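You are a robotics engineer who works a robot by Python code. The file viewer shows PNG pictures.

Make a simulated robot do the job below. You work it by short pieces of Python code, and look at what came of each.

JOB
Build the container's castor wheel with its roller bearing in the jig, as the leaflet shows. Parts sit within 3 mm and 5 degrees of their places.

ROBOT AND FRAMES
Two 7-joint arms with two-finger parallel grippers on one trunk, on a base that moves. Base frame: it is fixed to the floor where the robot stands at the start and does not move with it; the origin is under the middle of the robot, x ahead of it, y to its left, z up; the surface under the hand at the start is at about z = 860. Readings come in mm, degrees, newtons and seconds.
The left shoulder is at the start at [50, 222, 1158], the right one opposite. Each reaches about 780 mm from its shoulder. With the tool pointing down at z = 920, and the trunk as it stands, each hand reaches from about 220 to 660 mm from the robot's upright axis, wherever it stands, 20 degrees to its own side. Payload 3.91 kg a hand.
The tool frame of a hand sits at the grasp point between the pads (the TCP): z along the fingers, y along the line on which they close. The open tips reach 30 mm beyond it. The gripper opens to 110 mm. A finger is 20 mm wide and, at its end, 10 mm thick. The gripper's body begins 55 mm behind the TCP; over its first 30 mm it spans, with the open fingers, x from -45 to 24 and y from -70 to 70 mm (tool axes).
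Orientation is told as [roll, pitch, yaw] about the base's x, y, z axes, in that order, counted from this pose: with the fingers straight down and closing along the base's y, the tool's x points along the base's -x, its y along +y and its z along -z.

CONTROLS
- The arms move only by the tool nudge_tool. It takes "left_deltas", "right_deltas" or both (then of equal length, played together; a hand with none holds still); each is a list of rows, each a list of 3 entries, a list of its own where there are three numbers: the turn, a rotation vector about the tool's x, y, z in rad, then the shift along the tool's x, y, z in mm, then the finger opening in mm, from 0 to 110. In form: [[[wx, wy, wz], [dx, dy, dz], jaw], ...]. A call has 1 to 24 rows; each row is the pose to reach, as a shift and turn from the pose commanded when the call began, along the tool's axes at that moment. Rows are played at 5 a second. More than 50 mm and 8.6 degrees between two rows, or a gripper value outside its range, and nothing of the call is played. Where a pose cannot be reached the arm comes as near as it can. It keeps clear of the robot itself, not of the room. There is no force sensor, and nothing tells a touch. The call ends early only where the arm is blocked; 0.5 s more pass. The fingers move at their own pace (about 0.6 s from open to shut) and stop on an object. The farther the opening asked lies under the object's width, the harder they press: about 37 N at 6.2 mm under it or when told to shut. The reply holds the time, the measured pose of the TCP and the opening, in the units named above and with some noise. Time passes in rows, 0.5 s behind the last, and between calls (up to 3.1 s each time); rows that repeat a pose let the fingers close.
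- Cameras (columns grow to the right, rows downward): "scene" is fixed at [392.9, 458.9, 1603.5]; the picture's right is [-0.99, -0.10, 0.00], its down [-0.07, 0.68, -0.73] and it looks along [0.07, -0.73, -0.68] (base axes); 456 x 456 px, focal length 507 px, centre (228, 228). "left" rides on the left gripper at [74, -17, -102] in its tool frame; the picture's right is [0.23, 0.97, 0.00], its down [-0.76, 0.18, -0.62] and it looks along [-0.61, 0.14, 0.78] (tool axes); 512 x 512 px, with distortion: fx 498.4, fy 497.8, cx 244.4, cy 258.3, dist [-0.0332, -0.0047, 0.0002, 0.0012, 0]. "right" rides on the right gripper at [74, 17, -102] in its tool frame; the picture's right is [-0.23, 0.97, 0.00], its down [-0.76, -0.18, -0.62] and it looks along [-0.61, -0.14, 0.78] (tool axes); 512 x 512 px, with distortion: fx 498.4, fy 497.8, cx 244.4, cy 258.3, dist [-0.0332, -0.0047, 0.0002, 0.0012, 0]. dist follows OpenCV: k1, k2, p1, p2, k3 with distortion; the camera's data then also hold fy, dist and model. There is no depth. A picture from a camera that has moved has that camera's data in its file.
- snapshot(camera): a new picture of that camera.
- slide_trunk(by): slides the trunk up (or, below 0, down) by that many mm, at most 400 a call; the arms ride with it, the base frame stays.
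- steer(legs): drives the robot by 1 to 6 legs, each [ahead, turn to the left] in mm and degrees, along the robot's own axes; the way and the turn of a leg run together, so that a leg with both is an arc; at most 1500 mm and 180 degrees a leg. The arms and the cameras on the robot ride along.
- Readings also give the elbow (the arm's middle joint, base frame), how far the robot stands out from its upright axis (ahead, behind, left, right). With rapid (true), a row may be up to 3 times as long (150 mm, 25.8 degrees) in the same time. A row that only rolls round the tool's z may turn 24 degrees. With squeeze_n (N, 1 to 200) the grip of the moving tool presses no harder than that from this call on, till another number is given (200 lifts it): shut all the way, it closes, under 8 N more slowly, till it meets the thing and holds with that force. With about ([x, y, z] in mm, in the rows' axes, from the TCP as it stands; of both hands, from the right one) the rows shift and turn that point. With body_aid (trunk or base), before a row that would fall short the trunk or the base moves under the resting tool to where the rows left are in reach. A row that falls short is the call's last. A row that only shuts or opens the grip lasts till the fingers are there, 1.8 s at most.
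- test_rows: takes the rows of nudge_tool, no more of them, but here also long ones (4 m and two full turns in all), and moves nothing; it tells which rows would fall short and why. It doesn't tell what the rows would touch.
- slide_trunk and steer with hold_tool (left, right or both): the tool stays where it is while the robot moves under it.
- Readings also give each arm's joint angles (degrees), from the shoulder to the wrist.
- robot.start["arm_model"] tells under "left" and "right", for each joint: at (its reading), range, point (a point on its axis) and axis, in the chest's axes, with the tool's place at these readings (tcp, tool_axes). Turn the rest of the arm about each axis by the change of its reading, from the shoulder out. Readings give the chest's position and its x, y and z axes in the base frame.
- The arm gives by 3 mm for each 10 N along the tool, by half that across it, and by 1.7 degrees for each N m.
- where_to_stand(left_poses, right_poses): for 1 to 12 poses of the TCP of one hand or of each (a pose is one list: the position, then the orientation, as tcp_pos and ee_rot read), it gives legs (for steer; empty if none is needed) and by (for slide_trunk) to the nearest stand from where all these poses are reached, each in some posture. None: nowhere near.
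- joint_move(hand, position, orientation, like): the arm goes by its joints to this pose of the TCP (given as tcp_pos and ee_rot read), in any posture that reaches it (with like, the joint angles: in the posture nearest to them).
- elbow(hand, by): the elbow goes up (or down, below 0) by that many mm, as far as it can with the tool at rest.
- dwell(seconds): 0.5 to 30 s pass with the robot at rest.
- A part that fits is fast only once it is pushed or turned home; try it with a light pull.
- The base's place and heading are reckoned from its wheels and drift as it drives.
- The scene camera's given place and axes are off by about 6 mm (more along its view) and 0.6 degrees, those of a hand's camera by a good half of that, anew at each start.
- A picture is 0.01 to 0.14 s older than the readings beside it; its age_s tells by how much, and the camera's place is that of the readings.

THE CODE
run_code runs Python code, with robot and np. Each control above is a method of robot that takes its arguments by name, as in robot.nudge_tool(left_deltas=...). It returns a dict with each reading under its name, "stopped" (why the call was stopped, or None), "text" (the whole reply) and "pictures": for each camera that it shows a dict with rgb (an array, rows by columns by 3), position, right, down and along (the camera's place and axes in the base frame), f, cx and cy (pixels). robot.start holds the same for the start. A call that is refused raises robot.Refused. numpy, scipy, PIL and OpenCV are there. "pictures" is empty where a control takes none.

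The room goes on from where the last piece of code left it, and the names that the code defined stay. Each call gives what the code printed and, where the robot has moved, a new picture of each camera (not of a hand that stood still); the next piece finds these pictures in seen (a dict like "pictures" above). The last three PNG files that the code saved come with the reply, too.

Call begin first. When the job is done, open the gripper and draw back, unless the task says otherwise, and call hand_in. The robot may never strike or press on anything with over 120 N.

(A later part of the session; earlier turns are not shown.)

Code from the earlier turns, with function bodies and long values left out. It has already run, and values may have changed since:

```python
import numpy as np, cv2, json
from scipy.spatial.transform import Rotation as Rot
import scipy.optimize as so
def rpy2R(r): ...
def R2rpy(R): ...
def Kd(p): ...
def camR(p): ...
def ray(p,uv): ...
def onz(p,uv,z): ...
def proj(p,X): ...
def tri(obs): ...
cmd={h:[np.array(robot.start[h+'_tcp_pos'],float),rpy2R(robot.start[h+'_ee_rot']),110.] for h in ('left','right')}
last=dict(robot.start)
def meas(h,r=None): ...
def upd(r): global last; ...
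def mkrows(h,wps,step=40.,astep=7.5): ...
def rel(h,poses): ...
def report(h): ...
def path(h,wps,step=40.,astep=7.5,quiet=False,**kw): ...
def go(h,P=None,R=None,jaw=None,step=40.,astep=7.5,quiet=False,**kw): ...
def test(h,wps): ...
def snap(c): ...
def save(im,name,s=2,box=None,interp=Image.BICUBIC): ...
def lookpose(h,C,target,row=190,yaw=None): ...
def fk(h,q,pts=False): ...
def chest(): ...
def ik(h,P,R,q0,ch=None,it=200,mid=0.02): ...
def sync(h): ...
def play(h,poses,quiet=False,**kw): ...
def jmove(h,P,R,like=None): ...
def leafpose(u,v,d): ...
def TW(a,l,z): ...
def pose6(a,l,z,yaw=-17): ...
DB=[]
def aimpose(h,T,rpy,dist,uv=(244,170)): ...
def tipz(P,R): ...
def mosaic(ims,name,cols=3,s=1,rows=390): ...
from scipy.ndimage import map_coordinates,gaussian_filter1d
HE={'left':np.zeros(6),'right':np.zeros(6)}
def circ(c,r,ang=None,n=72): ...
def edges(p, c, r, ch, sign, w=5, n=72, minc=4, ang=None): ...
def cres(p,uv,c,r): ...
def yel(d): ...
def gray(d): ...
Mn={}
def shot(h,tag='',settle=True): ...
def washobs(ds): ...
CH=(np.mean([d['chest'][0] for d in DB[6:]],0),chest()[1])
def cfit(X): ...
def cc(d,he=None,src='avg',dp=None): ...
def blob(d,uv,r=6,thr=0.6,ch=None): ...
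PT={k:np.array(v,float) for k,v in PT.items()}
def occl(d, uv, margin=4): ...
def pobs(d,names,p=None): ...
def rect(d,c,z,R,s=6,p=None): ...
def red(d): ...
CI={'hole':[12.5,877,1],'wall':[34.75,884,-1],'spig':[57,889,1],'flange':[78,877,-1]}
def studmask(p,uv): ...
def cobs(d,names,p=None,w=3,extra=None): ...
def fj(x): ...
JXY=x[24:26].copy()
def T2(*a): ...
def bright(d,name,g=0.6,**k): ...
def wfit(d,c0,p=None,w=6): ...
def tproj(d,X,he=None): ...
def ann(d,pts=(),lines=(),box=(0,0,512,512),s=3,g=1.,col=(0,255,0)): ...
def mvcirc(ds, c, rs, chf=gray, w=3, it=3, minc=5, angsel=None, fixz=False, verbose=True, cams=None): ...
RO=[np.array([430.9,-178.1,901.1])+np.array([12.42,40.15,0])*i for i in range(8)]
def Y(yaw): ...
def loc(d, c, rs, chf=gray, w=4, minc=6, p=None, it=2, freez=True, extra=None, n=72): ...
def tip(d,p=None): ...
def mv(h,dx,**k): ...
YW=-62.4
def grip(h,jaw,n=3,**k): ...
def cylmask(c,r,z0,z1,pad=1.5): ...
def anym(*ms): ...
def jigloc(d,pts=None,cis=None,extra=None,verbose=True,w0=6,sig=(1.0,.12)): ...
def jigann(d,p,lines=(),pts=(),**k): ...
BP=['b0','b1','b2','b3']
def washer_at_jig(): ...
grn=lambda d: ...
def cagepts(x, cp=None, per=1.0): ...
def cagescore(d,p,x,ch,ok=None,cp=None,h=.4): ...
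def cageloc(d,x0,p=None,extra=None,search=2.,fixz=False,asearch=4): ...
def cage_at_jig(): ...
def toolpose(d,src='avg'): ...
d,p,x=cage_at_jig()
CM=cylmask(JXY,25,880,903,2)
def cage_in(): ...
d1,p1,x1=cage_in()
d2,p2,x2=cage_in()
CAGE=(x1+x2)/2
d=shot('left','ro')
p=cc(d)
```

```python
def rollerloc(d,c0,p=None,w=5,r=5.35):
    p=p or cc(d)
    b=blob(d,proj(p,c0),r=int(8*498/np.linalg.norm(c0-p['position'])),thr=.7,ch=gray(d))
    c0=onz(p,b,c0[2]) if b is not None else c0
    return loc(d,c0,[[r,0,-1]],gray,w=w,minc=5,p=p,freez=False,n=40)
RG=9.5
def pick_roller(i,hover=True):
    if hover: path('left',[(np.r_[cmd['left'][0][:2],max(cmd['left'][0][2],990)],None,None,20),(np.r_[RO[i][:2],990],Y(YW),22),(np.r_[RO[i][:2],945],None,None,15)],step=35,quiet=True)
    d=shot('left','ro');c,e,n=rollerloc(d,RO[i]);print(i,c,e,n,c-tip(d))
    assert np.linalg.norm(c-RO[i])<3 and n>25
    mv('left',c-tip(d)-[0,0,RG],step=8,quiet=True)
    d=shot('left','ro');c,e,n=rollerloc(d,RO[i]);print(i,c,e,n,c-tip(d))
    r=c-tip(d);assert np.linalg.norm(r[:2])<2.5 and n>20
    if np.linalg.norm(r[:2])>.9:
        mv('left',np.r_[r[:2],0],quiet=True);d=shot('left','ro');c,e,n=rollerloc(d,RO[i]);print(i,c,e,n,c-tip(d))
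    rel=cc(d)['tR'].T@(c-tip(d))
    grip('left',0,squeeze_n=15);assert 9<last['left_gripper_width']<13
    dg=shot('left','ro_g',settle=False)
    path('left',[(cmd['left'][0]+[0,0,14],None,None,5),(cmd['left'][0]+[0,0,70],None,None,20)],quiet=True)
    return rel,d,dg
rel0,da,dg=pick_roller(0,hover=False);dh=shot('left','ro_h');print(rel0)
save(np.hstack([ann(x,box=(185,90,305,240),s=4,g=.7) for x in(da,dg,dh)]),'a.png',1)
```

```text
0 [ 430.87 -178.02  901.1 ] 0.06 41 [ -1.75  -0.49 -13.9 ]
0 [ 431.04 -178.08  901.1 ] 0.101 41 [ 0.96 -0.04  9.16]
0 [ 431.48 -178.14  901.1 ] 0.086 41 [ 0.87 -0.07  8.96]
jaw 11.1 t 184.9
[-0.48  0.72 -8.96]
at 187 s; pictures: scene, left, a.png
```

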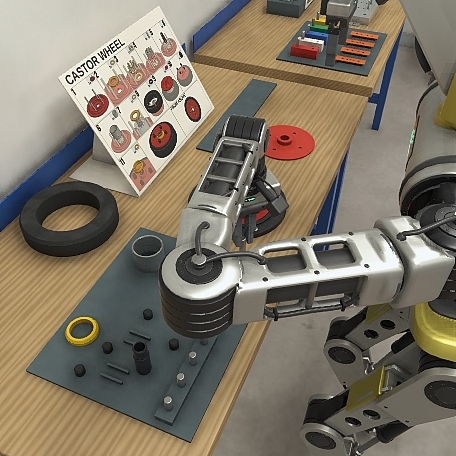

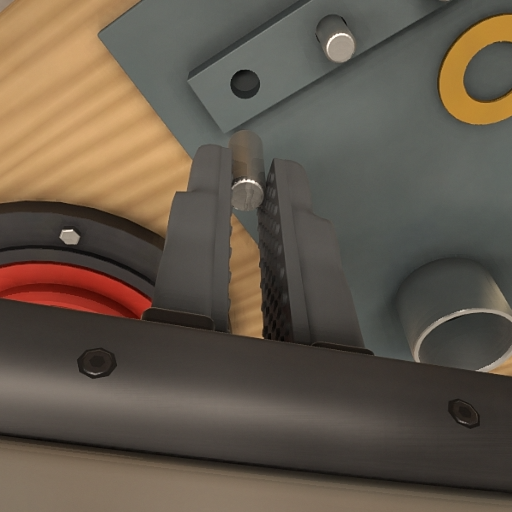

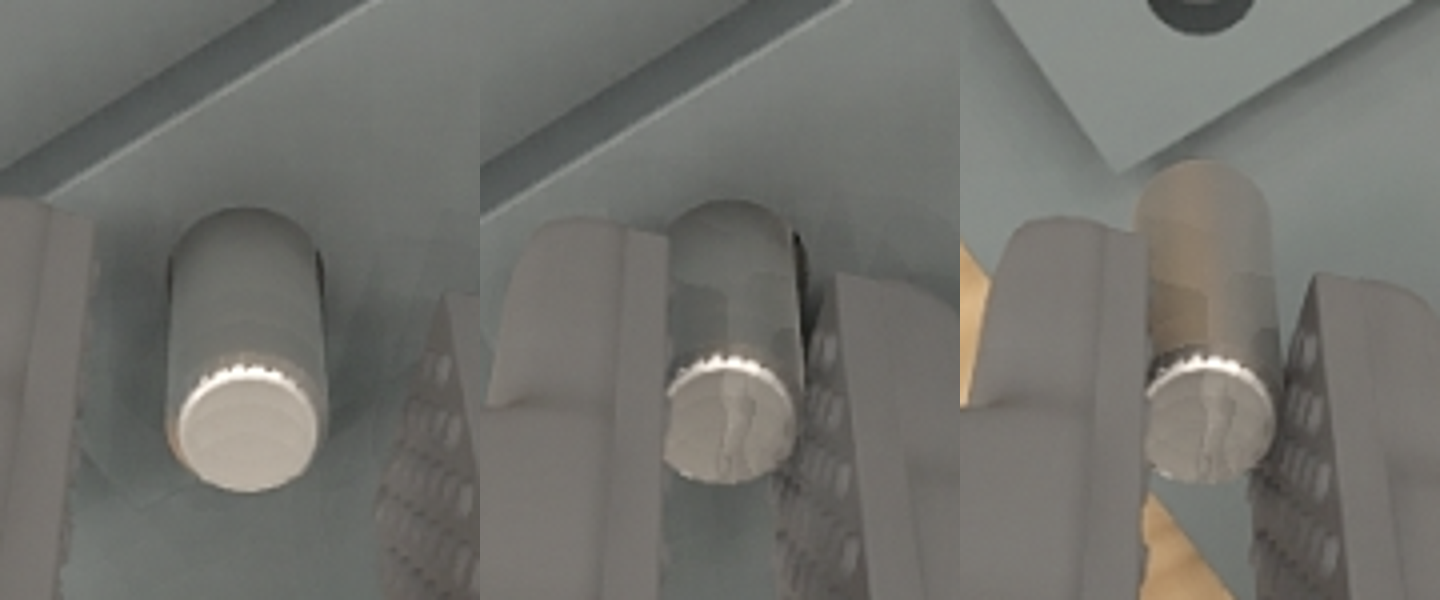

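```python
go('left',[480,-90,1030],step=30,quiet=True)
J=np.r_[JXY,890]
VR=[aimpose('right',J,r,d_,uv) for r,d_,uv in[([0,0,0],330,(244,170)),([0,0,-40],280,(244,170)),([0,15,0],290,(244,170)),([0,-15,10],300,(244,190)),([0,0,45],270,(244,170)),([0,0,90],280,(244,170)),([0,0,135],280,(244,170)),([0,-20,45],330,(244,190))]]
for P,R in VR: print(P,tipz(P,R))
t=test('right',VR)
```

```text
[ 379.17 -373.05 1077.81] 1047.8132708702472
[ 424.19 -345.27 1033.9 ] 1003.90216922324
[ 439.41 -377.37 1053.3 ] 1021.7314257991417
[ 344.14 -393.93 1020.75] 989.179340055343
[ 413.68 -419.72 1025.12] 995.1199488938385
[ 445.66 -448.16 1033.9 ] 1003.90216922324
[ 489.45 -441.   1033.9 ] 1003.90216922324
[ 339.78 -480.83 1029.45] 997.8425619562207
right hand would fall short: row 2, 3, 4, 7 (row 2: joint 1, 2 at its end (1 is at the shoulder); short by 47.0 mm and 27.0 degrees; another posture of the arm reaches the last pose; with body_aid the robot looks for a place from which the rows are in reach)
at 188 s; pictures: scene, left
```

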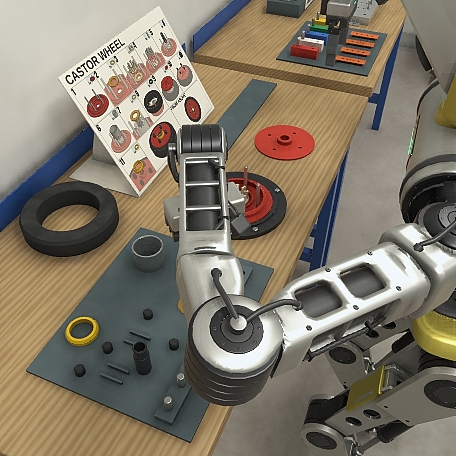

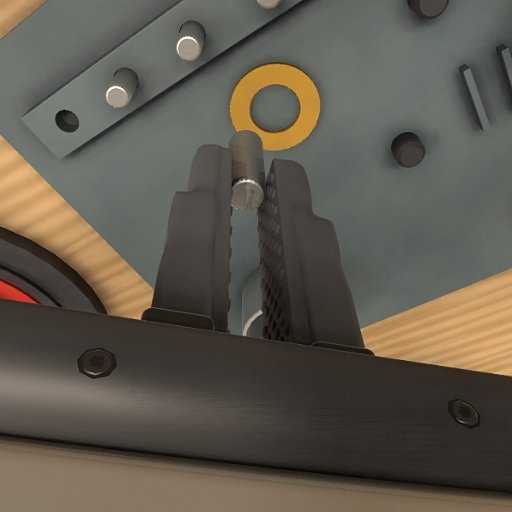

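```python
Pn,Rn=np.array([330,-560,1080.]),Y(10)
sols=[]
for q0 in([100,40,-90,100,100,-90,30],[100,40,90,100,-100,-90,30],[100,40,-90,100,-80,90,30],[100,40,90,100,80,90,30],[50,70,-40,100,100,-90,0],[50,70,40,100,-100,-90,0]):
    q,e,el=ik('right',Pn,Rn,q0);print(q.round(),round(e,1),el.round())
print(last['right_joint angles'],last['right_elbow'])
```

```text
[  97.   72.  -77.  122.  103. -106.   27.] 0.0 [  99. -711. 1186.]
[  72.  -23.   45.  110. -104. -115.  172.] 500.2 [ 351. -385. 1095.]
[  97.   72.  -77.  122.  -77.  106. -153.] 0.0 [  99. -711. 1186.]
[ 74. -23.  47. 124.  81. 115.  70.] 203.2 [ 353. -386. 1103.]
[  97.   72.  -76.  122.  103. -106.   27.] 0.0 [  99. -711. 1185.]
[ 166.   80. -139.   92. -164. -115.  -14.] 767.8 [  18. -704. 1229.]
[15.7, 122.9, -11.0, 112.0, 122.0, -85.0, 12.9] [-26.5, -654.0, 1327.8]
at 188 s; pictures: none, as the robot has not moved
```

```python
r=jmove('right',Pn,Rn,[97,72,-77,122,103,-106,27])
t=test('right',VR)
```

```text
right pos [ 329.9 -559.  1079.2] rot [ 0.1  0.2 10. ] jaw 109.9 | err [-0.1  1.  -0.8] [ 0.06  0.21 -0.  ] t 191.6
[68.3, 67.0, -45.5, 122.4, 96.4, -115.1, 28.8] [115.0, -706.6, 1147.7] None
every row is in reach
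at 192 s; pictures: scene, right
```

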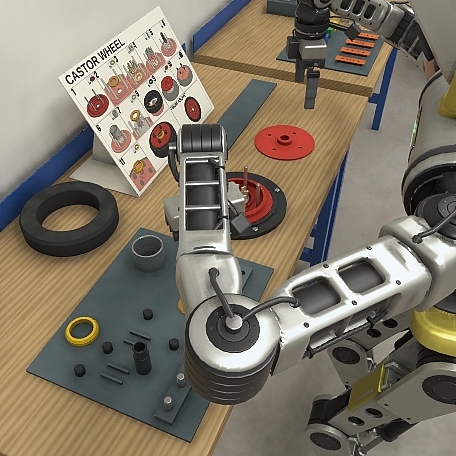

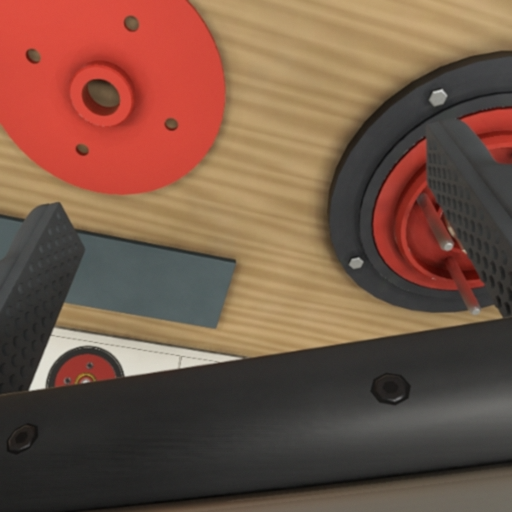

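```python
print(last['chest position'],last['trunk travel left (down, up)'],last['left_tcp_pos'],cmd['left'][0])
n0=len(DB)
for P,R in VR:
    go('right',P,R,quiet=True);d=shot('right','jigR');print(d['n'],d['q'],last['right_elbow'],d['chest'][0],toolpose(d,'fk')[0]-d['P'],d['cP']-d['P'],np.degrees(Rot.from_matrix(Mn['right'].T@d['R'].T@camR(d)).as_rotvec()))
JR=DB[n0:]
save(np.vstack([np.hstack([jigann(d,cc(d),s=1,box=(0,0,512,390)) for d in JR[i:i+4]]) for i in(0,4)]),'m.png',1)
```

```text
[70.3, -187.4, 1181.5] [-409.0, 73.0] [482.3, -90.8, 1030.0] [ 480.  -90. 1030.]
67 [  82.7   31.5  -63.4  119.4   95.8 -112.9   72.9] [278.6, -619.2, 1157.4] [  70.7 -188.  1180.6] [ 1.18 -0.07  0.41] [ 2.27 -2.25 -1.59] [ 0.12 -0.04 -0.01]
68 [ 87.9  27.1 -80.  109.4  91.5 -99.2 107.4] [296.0, -600.6, 1177.0] [  70.9 -188.7 1183.4] [-0.2   1.52 -1.44] [-0.51  0.33 -0.6 ] [ 0.22 -0.12  0.  ]
69 [  87.8   24.9  -76.9   93.2  101.6 -110.7   56.7] [303.3, -592.5, 1174.8] [  70.9 -188.8 1183.4] [0.57 1.53 0.23] [-0.39  0.23 -0.9 ] [-0.07 -0.04 -0.11]
70 [ 80.7  49.  -74.8 140.8  78.7 -93.6  65. ] [211.4, -674.8, 1152.3] [  70.9 -188.7 1183.4] [ 0.42 -1.66 -0.57] [-0.06 -2.13 -1.15] [ 0.3  -0.03 -0.15]
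71 [  83.7   40.7  -76.6  114.1   89.5 -100.3   13.1] [246.5, -647.8, 1163.1] [  70.9 -188.8 1183.4] [0.47 1.38 0.69] [0.18 0.58 2.12] [-0.1  -0.01 -0.04]
72 [  84.5   40.5  -75.3  105.5   88.9 -101.8  -40.5] [246.9, -649.0, 1165.2] [  70.9 -188.8 1183.4] [ 0.67  0.95 -1.02] [ 0.16 -0.36 -1.3 ] [ 0.03 -0.03  0.01]
73 [  85.1   33.6  -75.8   93.8   86.7 -101.6  -90.6] [276.0, -624.1, 1165.1] [  70.9 -188.8 1183.4] [ 0.13  0.87 -0.33] [-0.45  0.2   0.1 ] [ 0.1  -0.14 -0.02]
74 [ 70.2  75.2 -62.4 135.7  92.8 -79.5  -0.3] [80.1, -715.3, 1162.1] [  70.9 -188.8 1183.4] [ 0.37 -0.64 -1.06] [ 0.18 -1.13 -1.55] [ 0.17 -0.03 -0.13]
at 210 s; pictures: scene, right
```

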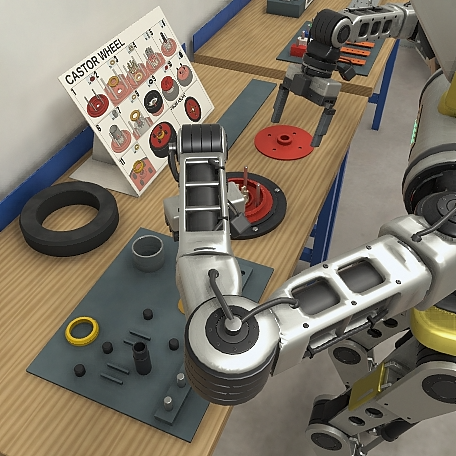

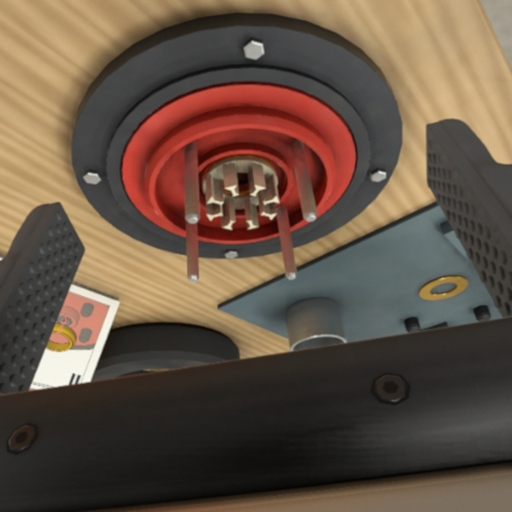

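```python
HE['right']=np.zeros(6);OFFR=np.zeros(3)
for it,w in enumerate((9,4,3)):
    OB=[]
    for d in JR:
        p=cc(d,dp=np.r_[OFFR,0,0,0]);OB.append((pobs(d,list(PT),p),cobs(d,['wall','spig','flange'],p,w=w,extra=CM)))
    def f(x):
        out=[x[:3]/3,x[3:6]/.4,x[6:9]/1.5]
        for i,(d,(po,co)) in enumerate(zip(JR,OB)):
            dp=x[9+6*i:15+6*i];p=cc(d,x[:6],dp=dp+np.r_[x[6:9],0,0,0]);out+=[dp[:3]/.5*2,dp[3:]/.08*2]
            for k,uv in po.items(): out.append((proj(p,PT[k])-uv)/(.4 if k[0]=='b' else 1))
            for k,uv in co.items(): out.append(cres(p,uv,np.r_[JXY,CI[k][1]],CI[k][0])/.4)
        return np.concatenate(out)
    s=so.least_squares(f,np.r_[HE['right'],OFFR,np.zeros(48)],loss='soft_l1');HE['right']=s.x[:6].copy();OFFR=s.x[6:9].copy()
    print(s.x[:9],np.sqrt(np.mean(s.fun**2)))
print(s.x[9:].reshape(-1,6))
save(np.vstack([np.hstack([jigann(d,cc(d,dp=np.r_[OFFR,0,0,0]),s=1.4,box=(0,0,512,390)) for d in JR[i:i+2]]) for i in(2,6)]),'a.png',1)
```

```text
[ 1.75 -1.58 -3.7   0.04 -0.14  0.19 -0.23  0.24 -0.35] 0.8562935092549033
[ 1.76 -1.63 -3.65  0.04 -0.14  0.19 -0.23  0.24 -0.26] 0.49240856125257715
[ 1.76 -1.64 -3.64  0.04 -0.14  0.19 -0.23  0.24 -0.26] 0.4880791737291969
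[[-0.36  0.2   0.05  0.01  0.    0.  ]
 [ 0.01  0.03 -0.74  0.01  0.01  0.  ]
 [-0.01  0.56 -0.17  0.04 -0.    0.02]
 [ 0.23 -0.65  0.18 -0.02  0.   -0.03]
 [ 0.16 -0.07 -0.05  0.01 -0.02 -0.01]
 [-0.01  0.14  0.05  0.03  0.01  0.  ]
 [-0.02 -0.07  0.06  0.02  0.    0.  ]
 [-0.08 -0.22  0.14 -0.03  0.03 -0.01]]
at 210 s; pictures: a.png
```

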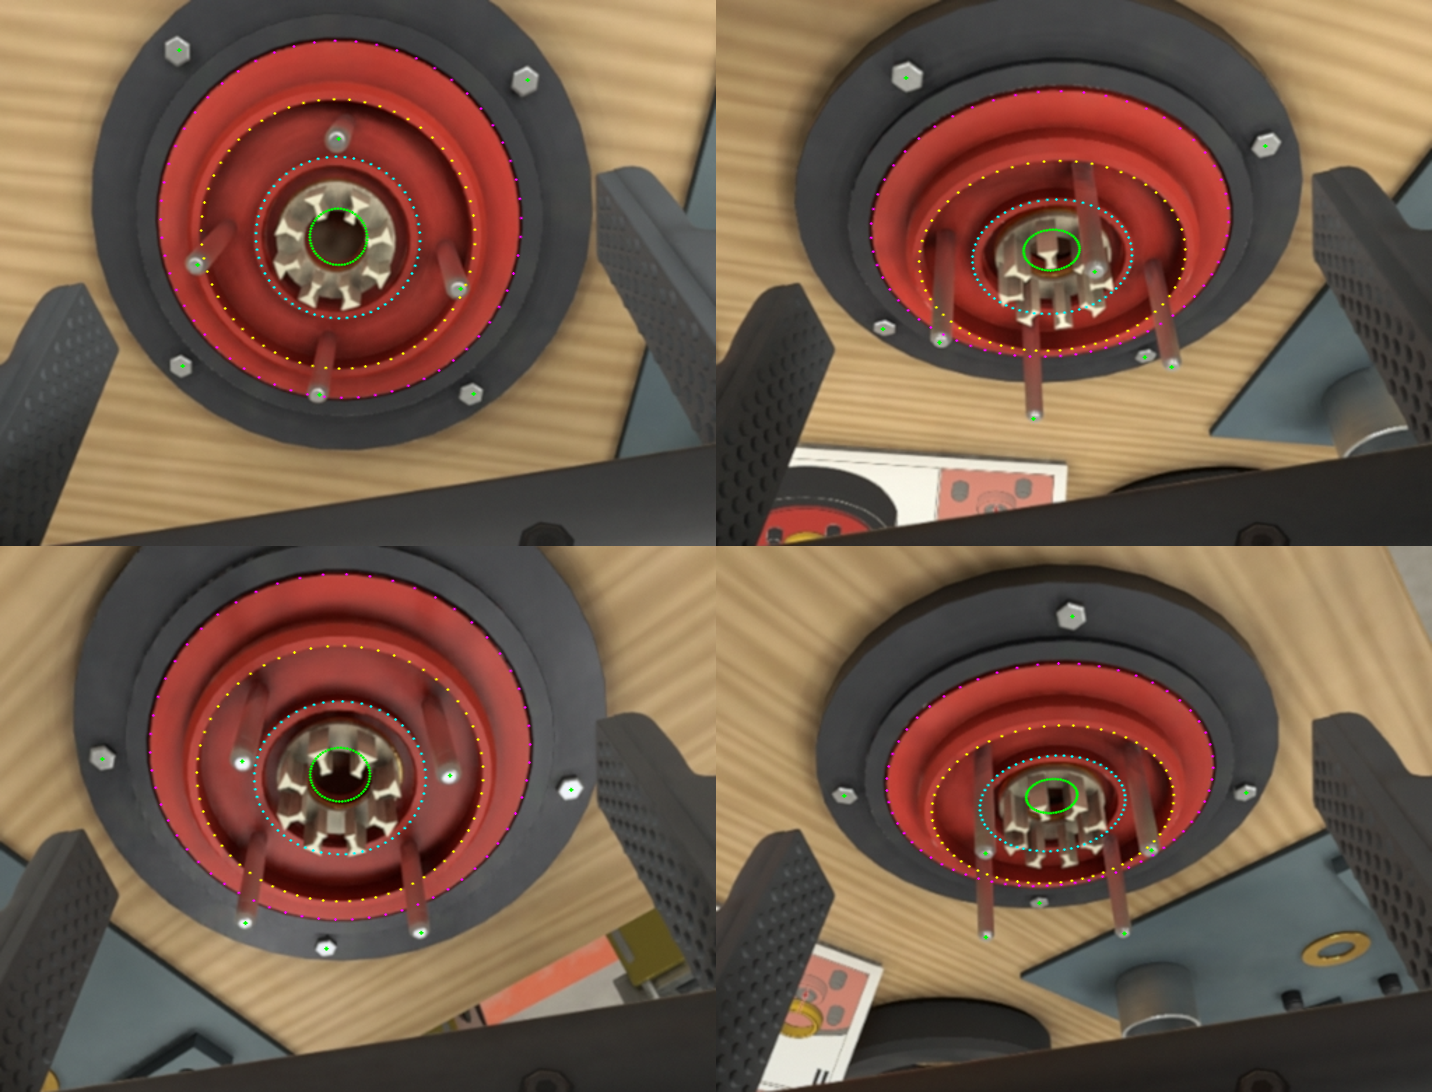

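```python
def obspose(head,dist,z,T=None,row=200):
    T=np.r_[JXY,910] if T is None else np.array(T,float)
    C=np.r_[T[:2]-dist*np.array([np.cos(np.radians(head)),np.sin(np.radians(head))]),z]
    P,R=lookpose('right',C,T,row=row)
    tips=np.array([P+R@np.array([x,y,30]) for x in(-10,10) for y in(-65,0,65)])
    print(P,R2rpy(R),'tips z',tips[:,2].min().round(),'r',np.linalg.norm(tips[:,:2]-JXY,axis=1).min().round());return P,R
OP=obspose(42,275,1025)
t=test('right',[OP])
if 'every' in t['text']:
    go('right',*OP);print(last['right_joint angles'],last['right_elbow'])
```

```text
[ 344.35 -494.74  985.68] [ -9.23 -34.25  57.95] tips z 947.0 r 129.0
every row is in reach
right pos [ 343.8 -495.   986.2] rot [ -9.1 -34.4  58. ] jaw 109.9 | err [-0.55 -0.26  0.52] [0.19 0.01 0.12] t 210.7
[57.7, 88.3, -67.7, 136.4, 88.8, -48.8, -24.5] [12.1, -710.6, 1174.8]
at 211 s; pictures: scene, right
```

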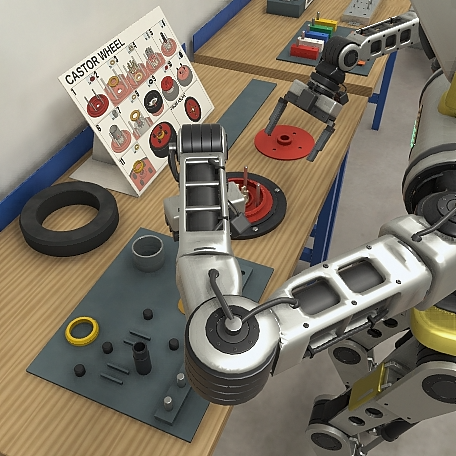

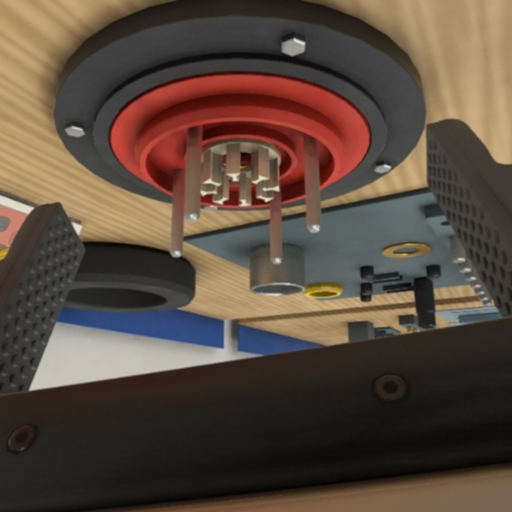

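```python
def pocket(k,x=None):
    x=CAGE if x is None else x;a=np.radians(x[3]+22.5+45*k);return x[:2]+19.35*np.array([np.cos(a),np.sin(a)])
RL=35.3;RR=6.05
relR=np.array([-0.1,0.2,-9.0])   # roller top in the tool frame, from the tip
pk=pocket(0);print(pk)
path('left',[(np.r_[480,-120,1010],None),(np.r_[pk,1005],Y(YW)),(np.r_[pk,962.5],None,None,10)],step=30)
def silh(p,top,L,r):
    a=circ(top,r,n=48);b=circ(np.array(top)-[0,0,L],r,n=48);u=proj(p,np.vstack([a,b])).astype(np.float32)
    h=cv2.convexHull(u)[:,0];out=[]
    for i in range(len(h)):
        a,b=h[i],h[(i+1)%len(h)];n=max(1,int(np.linalg.norm(b-a)/3));out+=[a+(b-a)*j/n for j in range(n)]
    return np.array(out)
dl=shot('left','rj');dr=shot('right','rj',settle=False)
CM2=cylmask(JXY,26,880,920,2)
pl=jigloc(dl,pts=BP,cis=['wall','spig','flange'],extra=CM2);pr=jigloc(dr,pts=BP+['s0','s1','s2','s3'],cis=['spig','flange'],extra=CM2)
top=tip(dl,pl)+pl['tR']@relR;print(top,top[:2]-pk)
def show2(dl,pl,dr,pr,lines3,c,name='a.png',hw=(60,35),pts=()):
    ims=[]
    for d,p,w in((dl,pl,hw[0]),(dr,pr,hw[1])):
        u=proj(p,c).round().astype(int);w=int(w);b=(max(u[0]-w,0),max(u[1]-w,0));b=b+(b[0]+2*w,b[1]+2*w)
        im=ann(d,[proj(p,q) for q in pts],[l(p) for l in lines3],box=b,s=760/(2*w),g=.7);ims.append(cv2.resize(im,(760,760)))
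    save(np.hstack(ims),name,1)
show2(dl,pl,dr,pr,[lambda p:silh(p,top,RL,RR),lambda p:proj(p,circ(np.r_[pk,902.4],6.35,n=24)),lambda p:proj(p,cagepts(CAGE)[0][::2])],top-[0,0,22],hw=(80,50))
```

```text
[ 476.46 -382.75]
left pos [ 477.5 -383.3  962.4] rot [ -0.1  -0.1 -62.2] jaw 11.1 | err [ 1.04 -0.55 -0.1 ] [-0.14  0.04  0.2 ] t 214.3
  jig dp [ 0.22 -0.4   0.41  0.02 -0.01  0.02] {'b2': [0.2, 0.0]} {'wall': (47, 0.06), 'spig': (37, 0.05), 'flange': (26, 0.04)}
  jig dp [-0.4   0.75  0.1  -0.08 -0.03 -0.04] {'b0': [0.5, 0.9], 'b1': [-2.7, -2.9], 'b3': [0.2, 0.2], 's0': [-0.3, 0.6], 's1': [-0.7, 1.2], 's2': [0.3, 1.6], 's3': [-0.3, 1.1]} {'spig': (51, 0.09), 'flange': (66, 0.08)}
[ 477.86 -383.16  942.15] [ 1.4  -0.41]
at 215 s; pictures: scene, left, a.png
```

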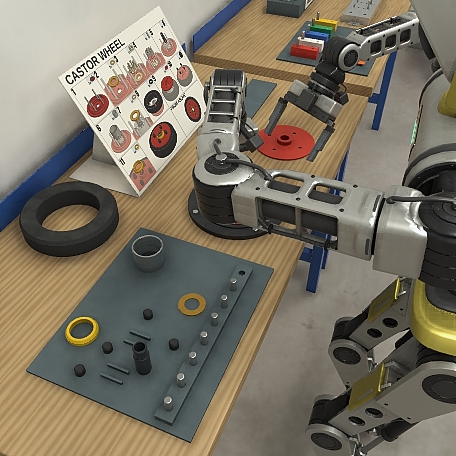

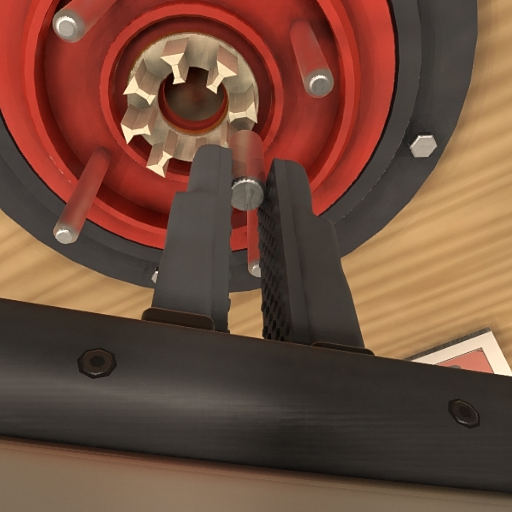

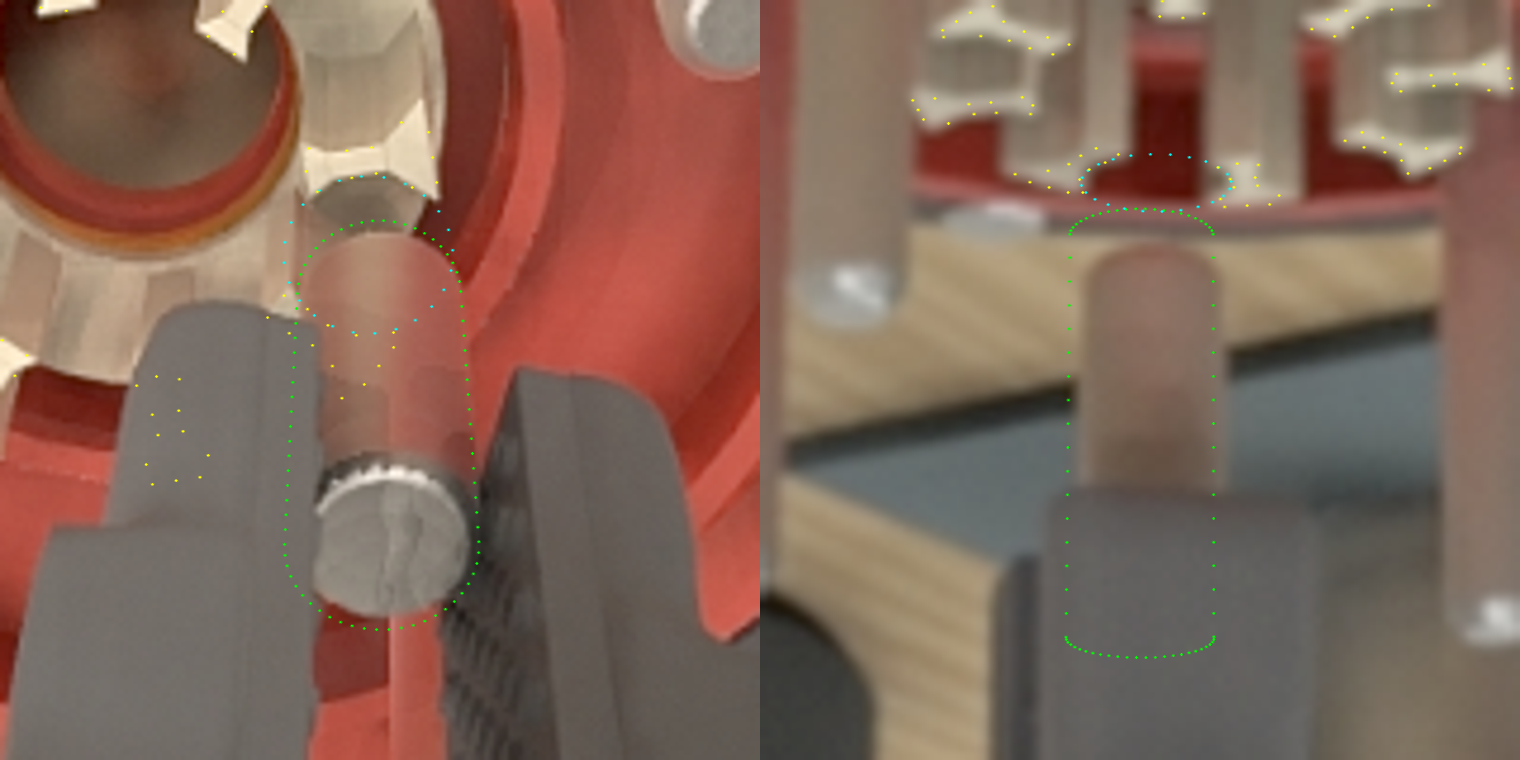

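```python
def profpts(p,c,prof,zmax=None,ds=1.2,tilt=(0,0)):
    # silhouette samples (pixels, outward normals, height) of a convex body of revolution; prof=[(r,dz),...]
    a=np.linspace(0,2*np.pi,96,endpoint=False);X=np.vstack([circ([c[0]+tilt[0]*dz,c[1]+tilt[1]*dz,c[2]+dz],r,a) for r,dz in prof]);u=proj(p,X)
    idx=cv2.convexHull(u.astype(np.float32),returnPoints=False)[:,0];h=u[idx];hz=X[idx,2]-c[2]
    h=np.vstack([h,h[:1]]);hz=np.r_[hz,hz[0]];s=np.r_[0,np.cumsum(np.linalg.norm(np.diff(h,axis=0),axis=1))]
    return h,hz,s
def sampl(p,c,prof,ds=1.5,tilt=(0,0)):
    h,hz,s=profpts(p,c,prof,tilt=tilt);t=np.arange(0,s[-1],ds);f=lambda t:np.c_[np.interp(t%s[-1],s,h[:,0]),np.interp(t%s[-1],s,h[:,1])]
    u=f(t);e=f(t+1)-f(t-1);n=np.c_[e[:,1],-e[:,0]];n/=np.linalg.norm(n,axis=1,keepdims=True);n*=np.sign(((u-u.mean(0))*n).sum(1))[:,None]
    return u,n,np.interp(t,s,hz)
def cgrad(im,u,n,h=.9):
    a=u-h*n;b=u+h*n
    return np.sqrt(sum((map_coordinates(im[...,k],[a[:,1],a[:,0]],order=1)-map_coordinates(im[...,k],[b[:,1],b[:,0]],order=1))**2 for k in range(3)))
def hullfit(views,c0,prof,zr,search=(1.5,1.5,3),prior=(2,2,3),verbose=True,sat=18):
    c0=np.array(c0,float);ims=[cv2.GaussianBlur(d['rgb'].astype(np.float32),(0,0),.7) for d,p in views];ms=[occl(d,None,1) for d,p in views]
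    SS=[]
    for (d,p),m in zip(views,ms):
        u,n,z=sampl(p,c0,prof);ui=np.clip(u.round().astype(int),0,511);ok=(z>=zr[0]-1e-6)&(z<=zr[1])&(m[ui[:,1],ui[:,0]]==0)&(u.min(1)>3)
        cz=c0+[0,0,np.mean(z[ok])];Jp=np.array([proj(p,cz+e)-proj(p,cz) for e in np.eye(3)]).T;SS.append((u[ok],n[ok],Jp))
    def sc(dx,each=False):
        v=[np.tanh(cgrad(im,u+Jp@dx,n)/sat).mean() for im,(u,n,Jp) in zip(ims,SS)]
        return v if each else np.mean(v)-.02*np.sum((dx/prior)**2)
    G=[np.arange(-s,s+.01,.5) for s in search]
    b=max((np.array([x,y,z]) for x in G[0] for y in G[1] for z in G[2]),key=sc)
    s=so.minimize(lambda x:-sc(x),b,method='Nelder-Mead',options=dict(xatol=.02,fatol=1e-4,initial_simplex=np.vstack([b,b+np.eye(3)*.3])))
    if verbose: print('  hull',c0+s.x,'moved',s.x,np.round(sc(s.x,True),2),[len(q[0]) for q in SS])
    return c0+s.x
b=top-[0,0,33]
for r in(5.8,5.9,6.0,6.1,6.2):
    RP=[(r-1,0),(r,1),(r,30)];print(r,end='');bb=hullfit([(dl,pl),(dr,pr)],b,RP,(0,16))
RP=[(4.95,0),(5.95,1),(5.95,30)];b=hullfit([(dl,pl),(dr,pr)],b,RP,(0,16));print(b[:2]-pk,pl['tR'].T@(b-tip(dl,pl)))
show2(dl,pl,dr,pr,[lambda p:sampl(p,b,RP,3)[0],lambda p:proj(p,circ(np.r_[pk,902.4],6.35,n=24))],top-[0,0,22],hw=(80,50))
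```

```text
5.8  hull [ 477.59 -382.31  908.77] moved [-0.27  0.86 -0.38] [0.81 0.82] [38, 44]
5.9  hull [ 477.46 -382.26  909.54] moved [-0.4   0.9   0.39] [0.8  0.82] [40, 45]
6.0  hull [ 477.43 -382.33  909.66] moved [-0.43  0.84  0.51] [0.81 0.82] [37, 45]
6.1  hull [ 477.57 -382.45  909.49] moved [-0.28  0.71  0.34] [0.79 0.81] [38, 45]
6.2  hull [ 477.38 -382.49  909.81] moved [-0.48  0.67  0.66] [0.77 0.82] [39, 45]
  hull [ 477.42 -382.25  909.6 ] moved [-0.44  0.91  0.45] [0.81 0.82] [38, 45]
[0.96 0.5 ] [ 0.93  0.26 23.55]
at 215 s; pictures: a.png
```

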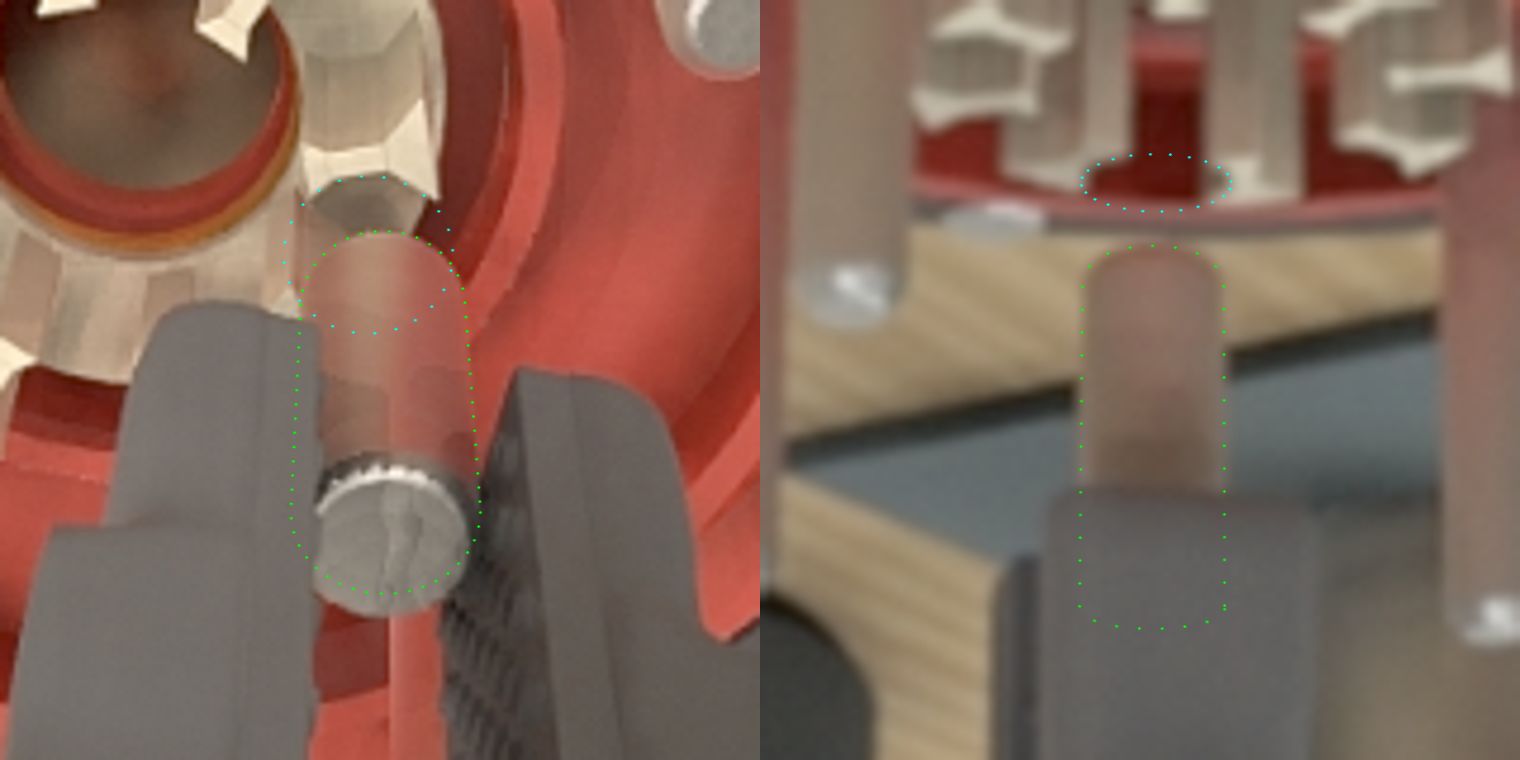

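```python
relB=pl['tR'].T@(b-tip(dl,pl))
def jl(tag='rj',extra=None,cis=('wall','spig','flange'),pts=BP):
    d=shot('left',tag);return d,jigloc(d,pts=pts,cis=list(cis),extra=extra or CM2,verbose=False)
def servo(h,measure,target,tol=.35,lift=3.,n=5,tolz=1.):
    # measure() -> 3-vector; always ends on a short descent
    for i in range(n+1):
        x=measure();e=np.array(target)-x;print('   err',e)
        if(np.linalg.norm(e[:2])<tol and abs(e[2])<tolz) or i==n: return x
        P=cmd[h][0]+e;g=1. if i<2 else .7;P[:2]=cmd[h][0][:2]+g*e[:2]
        path(h,[(np.r_[P[:2],max(P[2]+lift,min(cmd[h][0][2],P[2]+8))],None,None,8),(P,None,None,3)],quiet=True)
def mB():
    d,p=jl();return tip(d,p)+p['tR']@relB
x=servo('left',mB,np.r_[pk,904.4])
dl,pl=jl();dr=shot('right','rj',settle=False);pr=jigloc(dr,pts=['b0','b3'],cis=['spig','flange'],extra=CM2)
b=hullfit([(dl,pl),(dr,pr)],x,RP,(0,16),search=(1,1,1));print(b[:2]-pk)
show2(dl,pl,dr,pr,[lambda p:sampl(p,b,RP,3)[0],lambda p:proj(p,circ(np.r_[pk,902.4],6.35,n=24))],b+[0,0,8],hw=(80,50))
```

```text
err [-1.02 -0.5  -5.25]
   err [ 0.14 -0.22  0.75]
  jig dp [-0.34  0.72  0.03 -0.07 -0.07 -0.05] {'b0': [0.4, 0.9], 'b3': [0.2, 0.2]} {'spig': (51, 0.09), 'flange': (66, 0.07)}
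  hull [ 476.31 -382.46  903.88] moved [-0.    0.07  0.23] [0.88 0.87] [40, 45]
[-0.15  0.29]
at 217 s; pictures: scene, left, a.png
```

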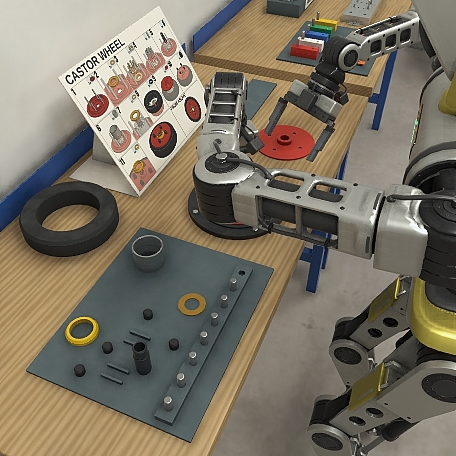

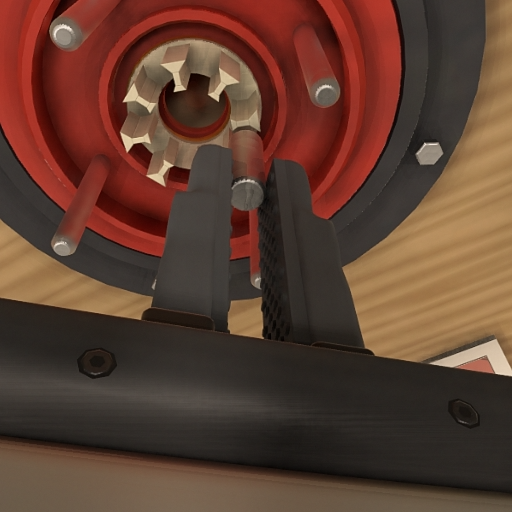

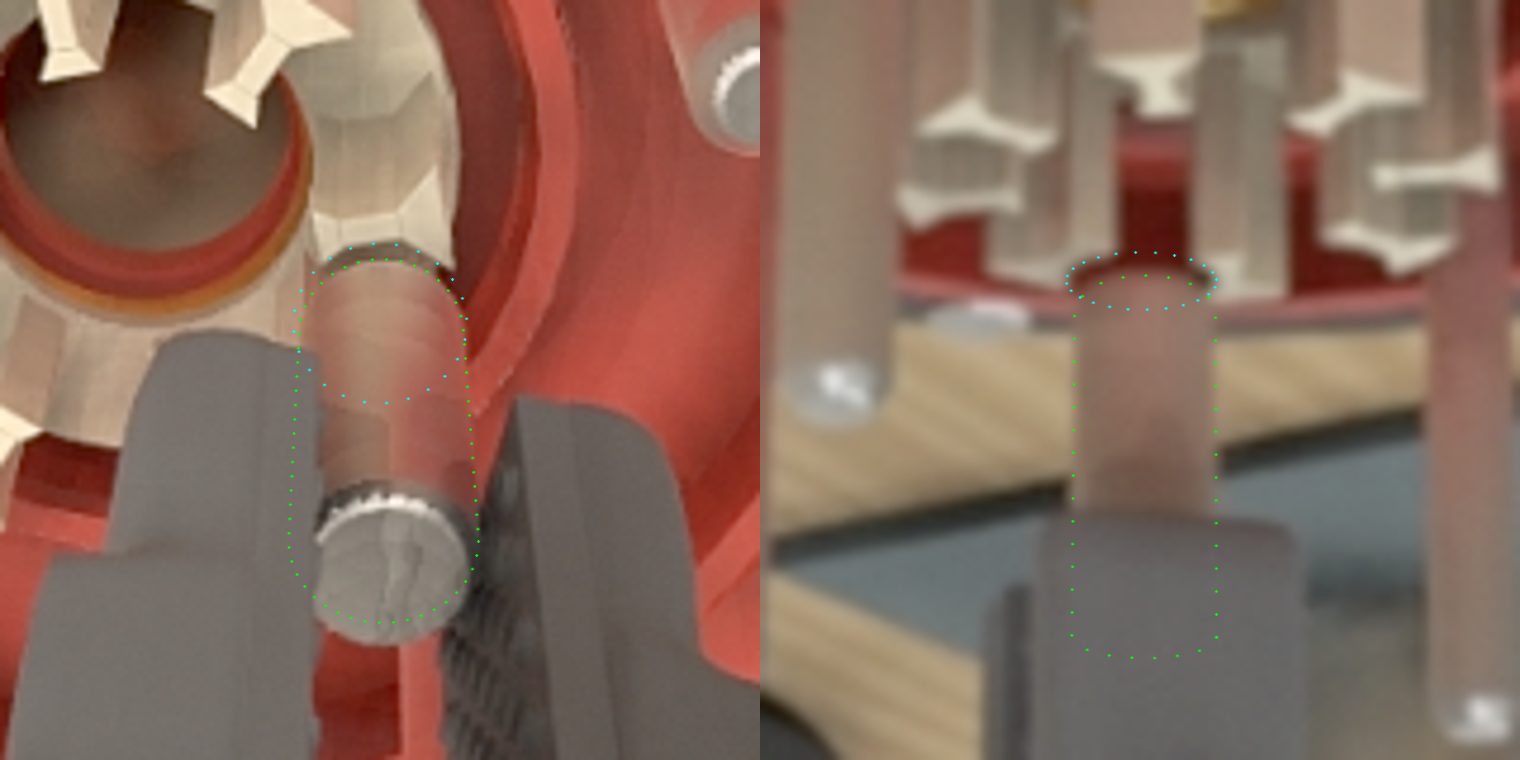

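```python
def cage_chk(d,p,extra=None):
    x,s_,n=cageloc(d,CAGE,p=p,search=0,asearch=0,extra=extra,fixz=True);print('   cage',x-CAGE,s_,n);return x
for dz in(-6,-8,-6):
    mv('left',[0,0,dz],step=3,quiet=True);d,p=jl();b=tip(d,p)+p['tR']@relB;print(b[:2]-pk,b[2]);cage_chk(d,p,cylmask(b,6,b[2],b[2]+34))
grip('left',16,2);mv('left',[0,0,45],step=10,quiet=True)
dl,pl=jl();dr=shot('right','rj',settle=False);pr=jigloc(dr,pts=['b0','b3'],cis=['spig','flange'],extra=CM2)
cage_chk(dl,pl,cylmask(pk,6,882,917))
show2(dl,pl,dr,pr,[lambda p:proj(p,circ(np.r_[pk,916.7],5,n=24))],np.r_[JXY,905],hw=(100,60))
```

```text
[-0.8   0.29] 897.4096156209265
   cage [-0.52  0.18  0.    0.47] 0.87 118
[-0.42  0.46] 889.5640024294805
   cage [-0.61  0.19  0.    0.58] 0.9 112
[-1.26  0.25] 883.4684212593426
   cage [-0.92  0.12  0.    1.04] 0.87 103
jaw 16.2 t 222.1
  jig dp [-0.34  0.73  0.02 -0.07 -0.06 -0.04] {'b0': [0.5, 0.9], 'b3': [0.1, 0.3]} {'spig': (51, 0.08), 'flange': (66, 0.08)}
   cage [-0.92  0.16  0.    1.01] 0.89 124
at 224 s; pictures: scene, left, a.png
```

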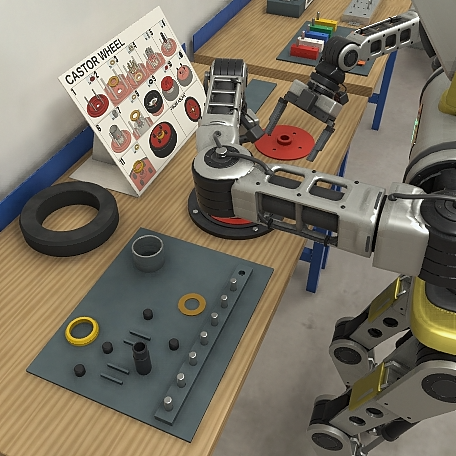

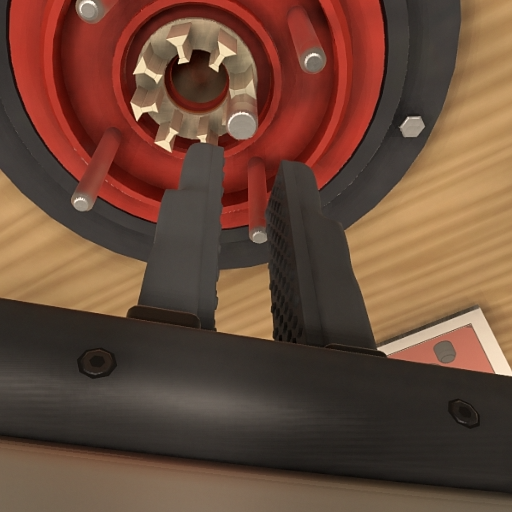

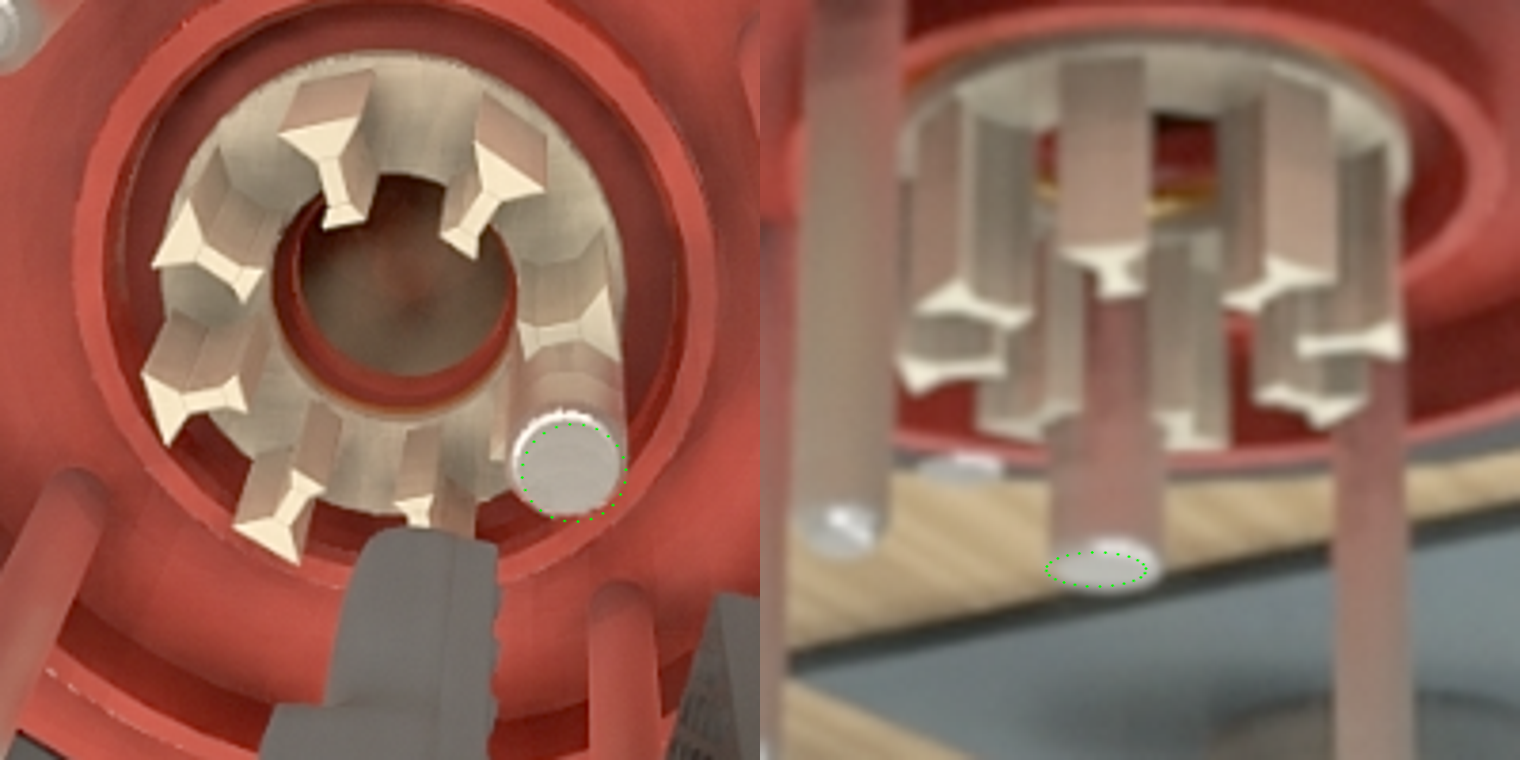

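```python
CAGE=cage_chk(dl,pl,cylmask(pk,6,882,917));CAGE[2]=902.4
FILLED=[0]
def occ_rollers(p,uv):
    # hidden by the parts of rollers above the posts
    return np.any([cylmask(pocket(k),6,902.4,917,.6)(p,uv) for k in FILLED],0)
def jr(tag='rj',extra=None,cis=('spig','flange'),pts=('b0','b3')):
    d=shot('right',tag,settle=False);return d,jigloc(d,pts=list(pts),cis=list(cis),extra=extra or CM2,verbose=False)
def cage_upd(d,p,held=None):
    global CAGE
    ex=occ_rollers if held is None else anym(occ_rollers,cylmask(held,6,held[2],held[2]+34))
    x,s_,n=cageloc(d,CAGE,p=p,search=1,asearch=2,extra=ex,fixz=True);print('   cage',np.r_[x[:2]-JXY,x[3]],s_,n)
    if s_>.45 and n>25: CAGE=x
    return x
def place_roller(k,rel):
    global relB
    pk=pocket(k);relB=np.array([rel[0]+1.2,.26,rel[2]+32.5])
    path('left',[(np.r_[cmd['left'][0][:2],1005],None),(np.r_[pk,1005],Y(YW)),(np.r_[pk,975],None,None,15),(np.r_[pk,963],None,None,6)],step=30,quiet=True)
    dl,pl=jl();dr,pr=jr();b0=tip(dl,pl)+pl['tR']@relB
    cage_upd(dl,pl,b0);pk=pocket(k)
    b=hullfit([(dl,pl),(dr,pr)],b0,RP,(0,16),search=(1.5,1.5,2));relB=pl['tR'].T@(b-tip(dl,pl));print('   relB',relB)
    assert abs(relB[1]-.26)<.7 and np.linalg.norm(b-b0)<2.5
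    x=servo('left',mB,np.r_[pk,904.6],tol=.4)
    show2(dl,pl,dr,pr,[lambda p:sampl(p,b,RP,3)[0],lambda p:proj(p,circ(np.r_[pk,902.4],6.35,n=24))],b+[0,0,4],hw=(80,50),name='b.png')
    assert np.linalg.norm(x[:2]-pk)<.8
    zt=917.8-relB[2]
    mv('left',[0,0,zt-x[2]],step=2.5,quiet=True);d,p=jl();b=tip(d,p)+p['tR']@relB;print('   down',b[:2]-pk,b[2],'want',zt);cage_upd(d,p,b)
    assert b[2]<zt+1.5
    grip('left',16,2);mv('left',[0,0,35],step=10,quiet=True)
    FILLED.append(k)
    dl,pl=jl();dr,pr=jr();cage_upd(dl,pl)
    show2(dl,pl,dr,pr,[lambda p:np.vstack([proj(p,circ(np.r_[pocket(j),917],5,n=16)) for j in FILLED])],np.r_[JXY,905],hw=(100,60))
rel,_,_=pick_roller(1);place_roller(7,rel)
```

```text
cage [-0.92  0.16  0.    1.01] 0.89 124
1 [ 443.8  -138.58  901.1 ] 0.092 41 [  0.14  -0.38 -14.56]
1 [ 443.18 -137.98  901.1 ] 0.108 41 [-0.84 -0.37  9.55]
1 [ 443.92 -137.69  901.1 ] 0.09 41 [0.05 0.79 9.57]
jaw 10.8 t 231.4
Traceback (most recent call last):
  File "code69", line 33, in <module>
    rel,_,_=pick_roller(1);place_roller(7,rel)
                           ~~~~~~~~~~~~^^^^^^^
  File "code69", line 18, in place_roller
    path('left',[(np.r_[cmd['left'][0][:2],1005],None),(np.r_[pk,1005],Y(YW)),(np.r_[pk,975],None,None,15),(np.r_[pk,963],None,None,6)],step=30,quiet=True)
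    ~~~~^^^^^^^^^^^^^^^^^^^^^^^^^^^^^^^^^^^^^^^^^^^^^^^^^^^^^^^^^^^^^^^^^^^^^^^^^^^^^^^^^^^^^^^^^^^^^^^^^^^^^^^^^^^^^^^^^^^^^^^^^^^^^^^^^^^^^^^^^^^^^^^^^^^
  File "code3", line 42, in path
    def path(h,wps,step=40.,astep=7.5,quiet=False,**kw): return play(h,mkrows(h,wps,step,astep),quiet,**kw)
                                                                ~~~~^^^^^^^^^^^^^^^^^^^^^^^^^^^^^^^^^^^^^^^
  File "code7", line 9, in play
    r=upd(robot.nudge_tool(**{h+'_deltas':rel(h,ch)},**kw))
                                          ~~~^^^^^^
TypeError: 'numpy.ndarray' object is not callable
at 233 s; pictures: scene, left
```

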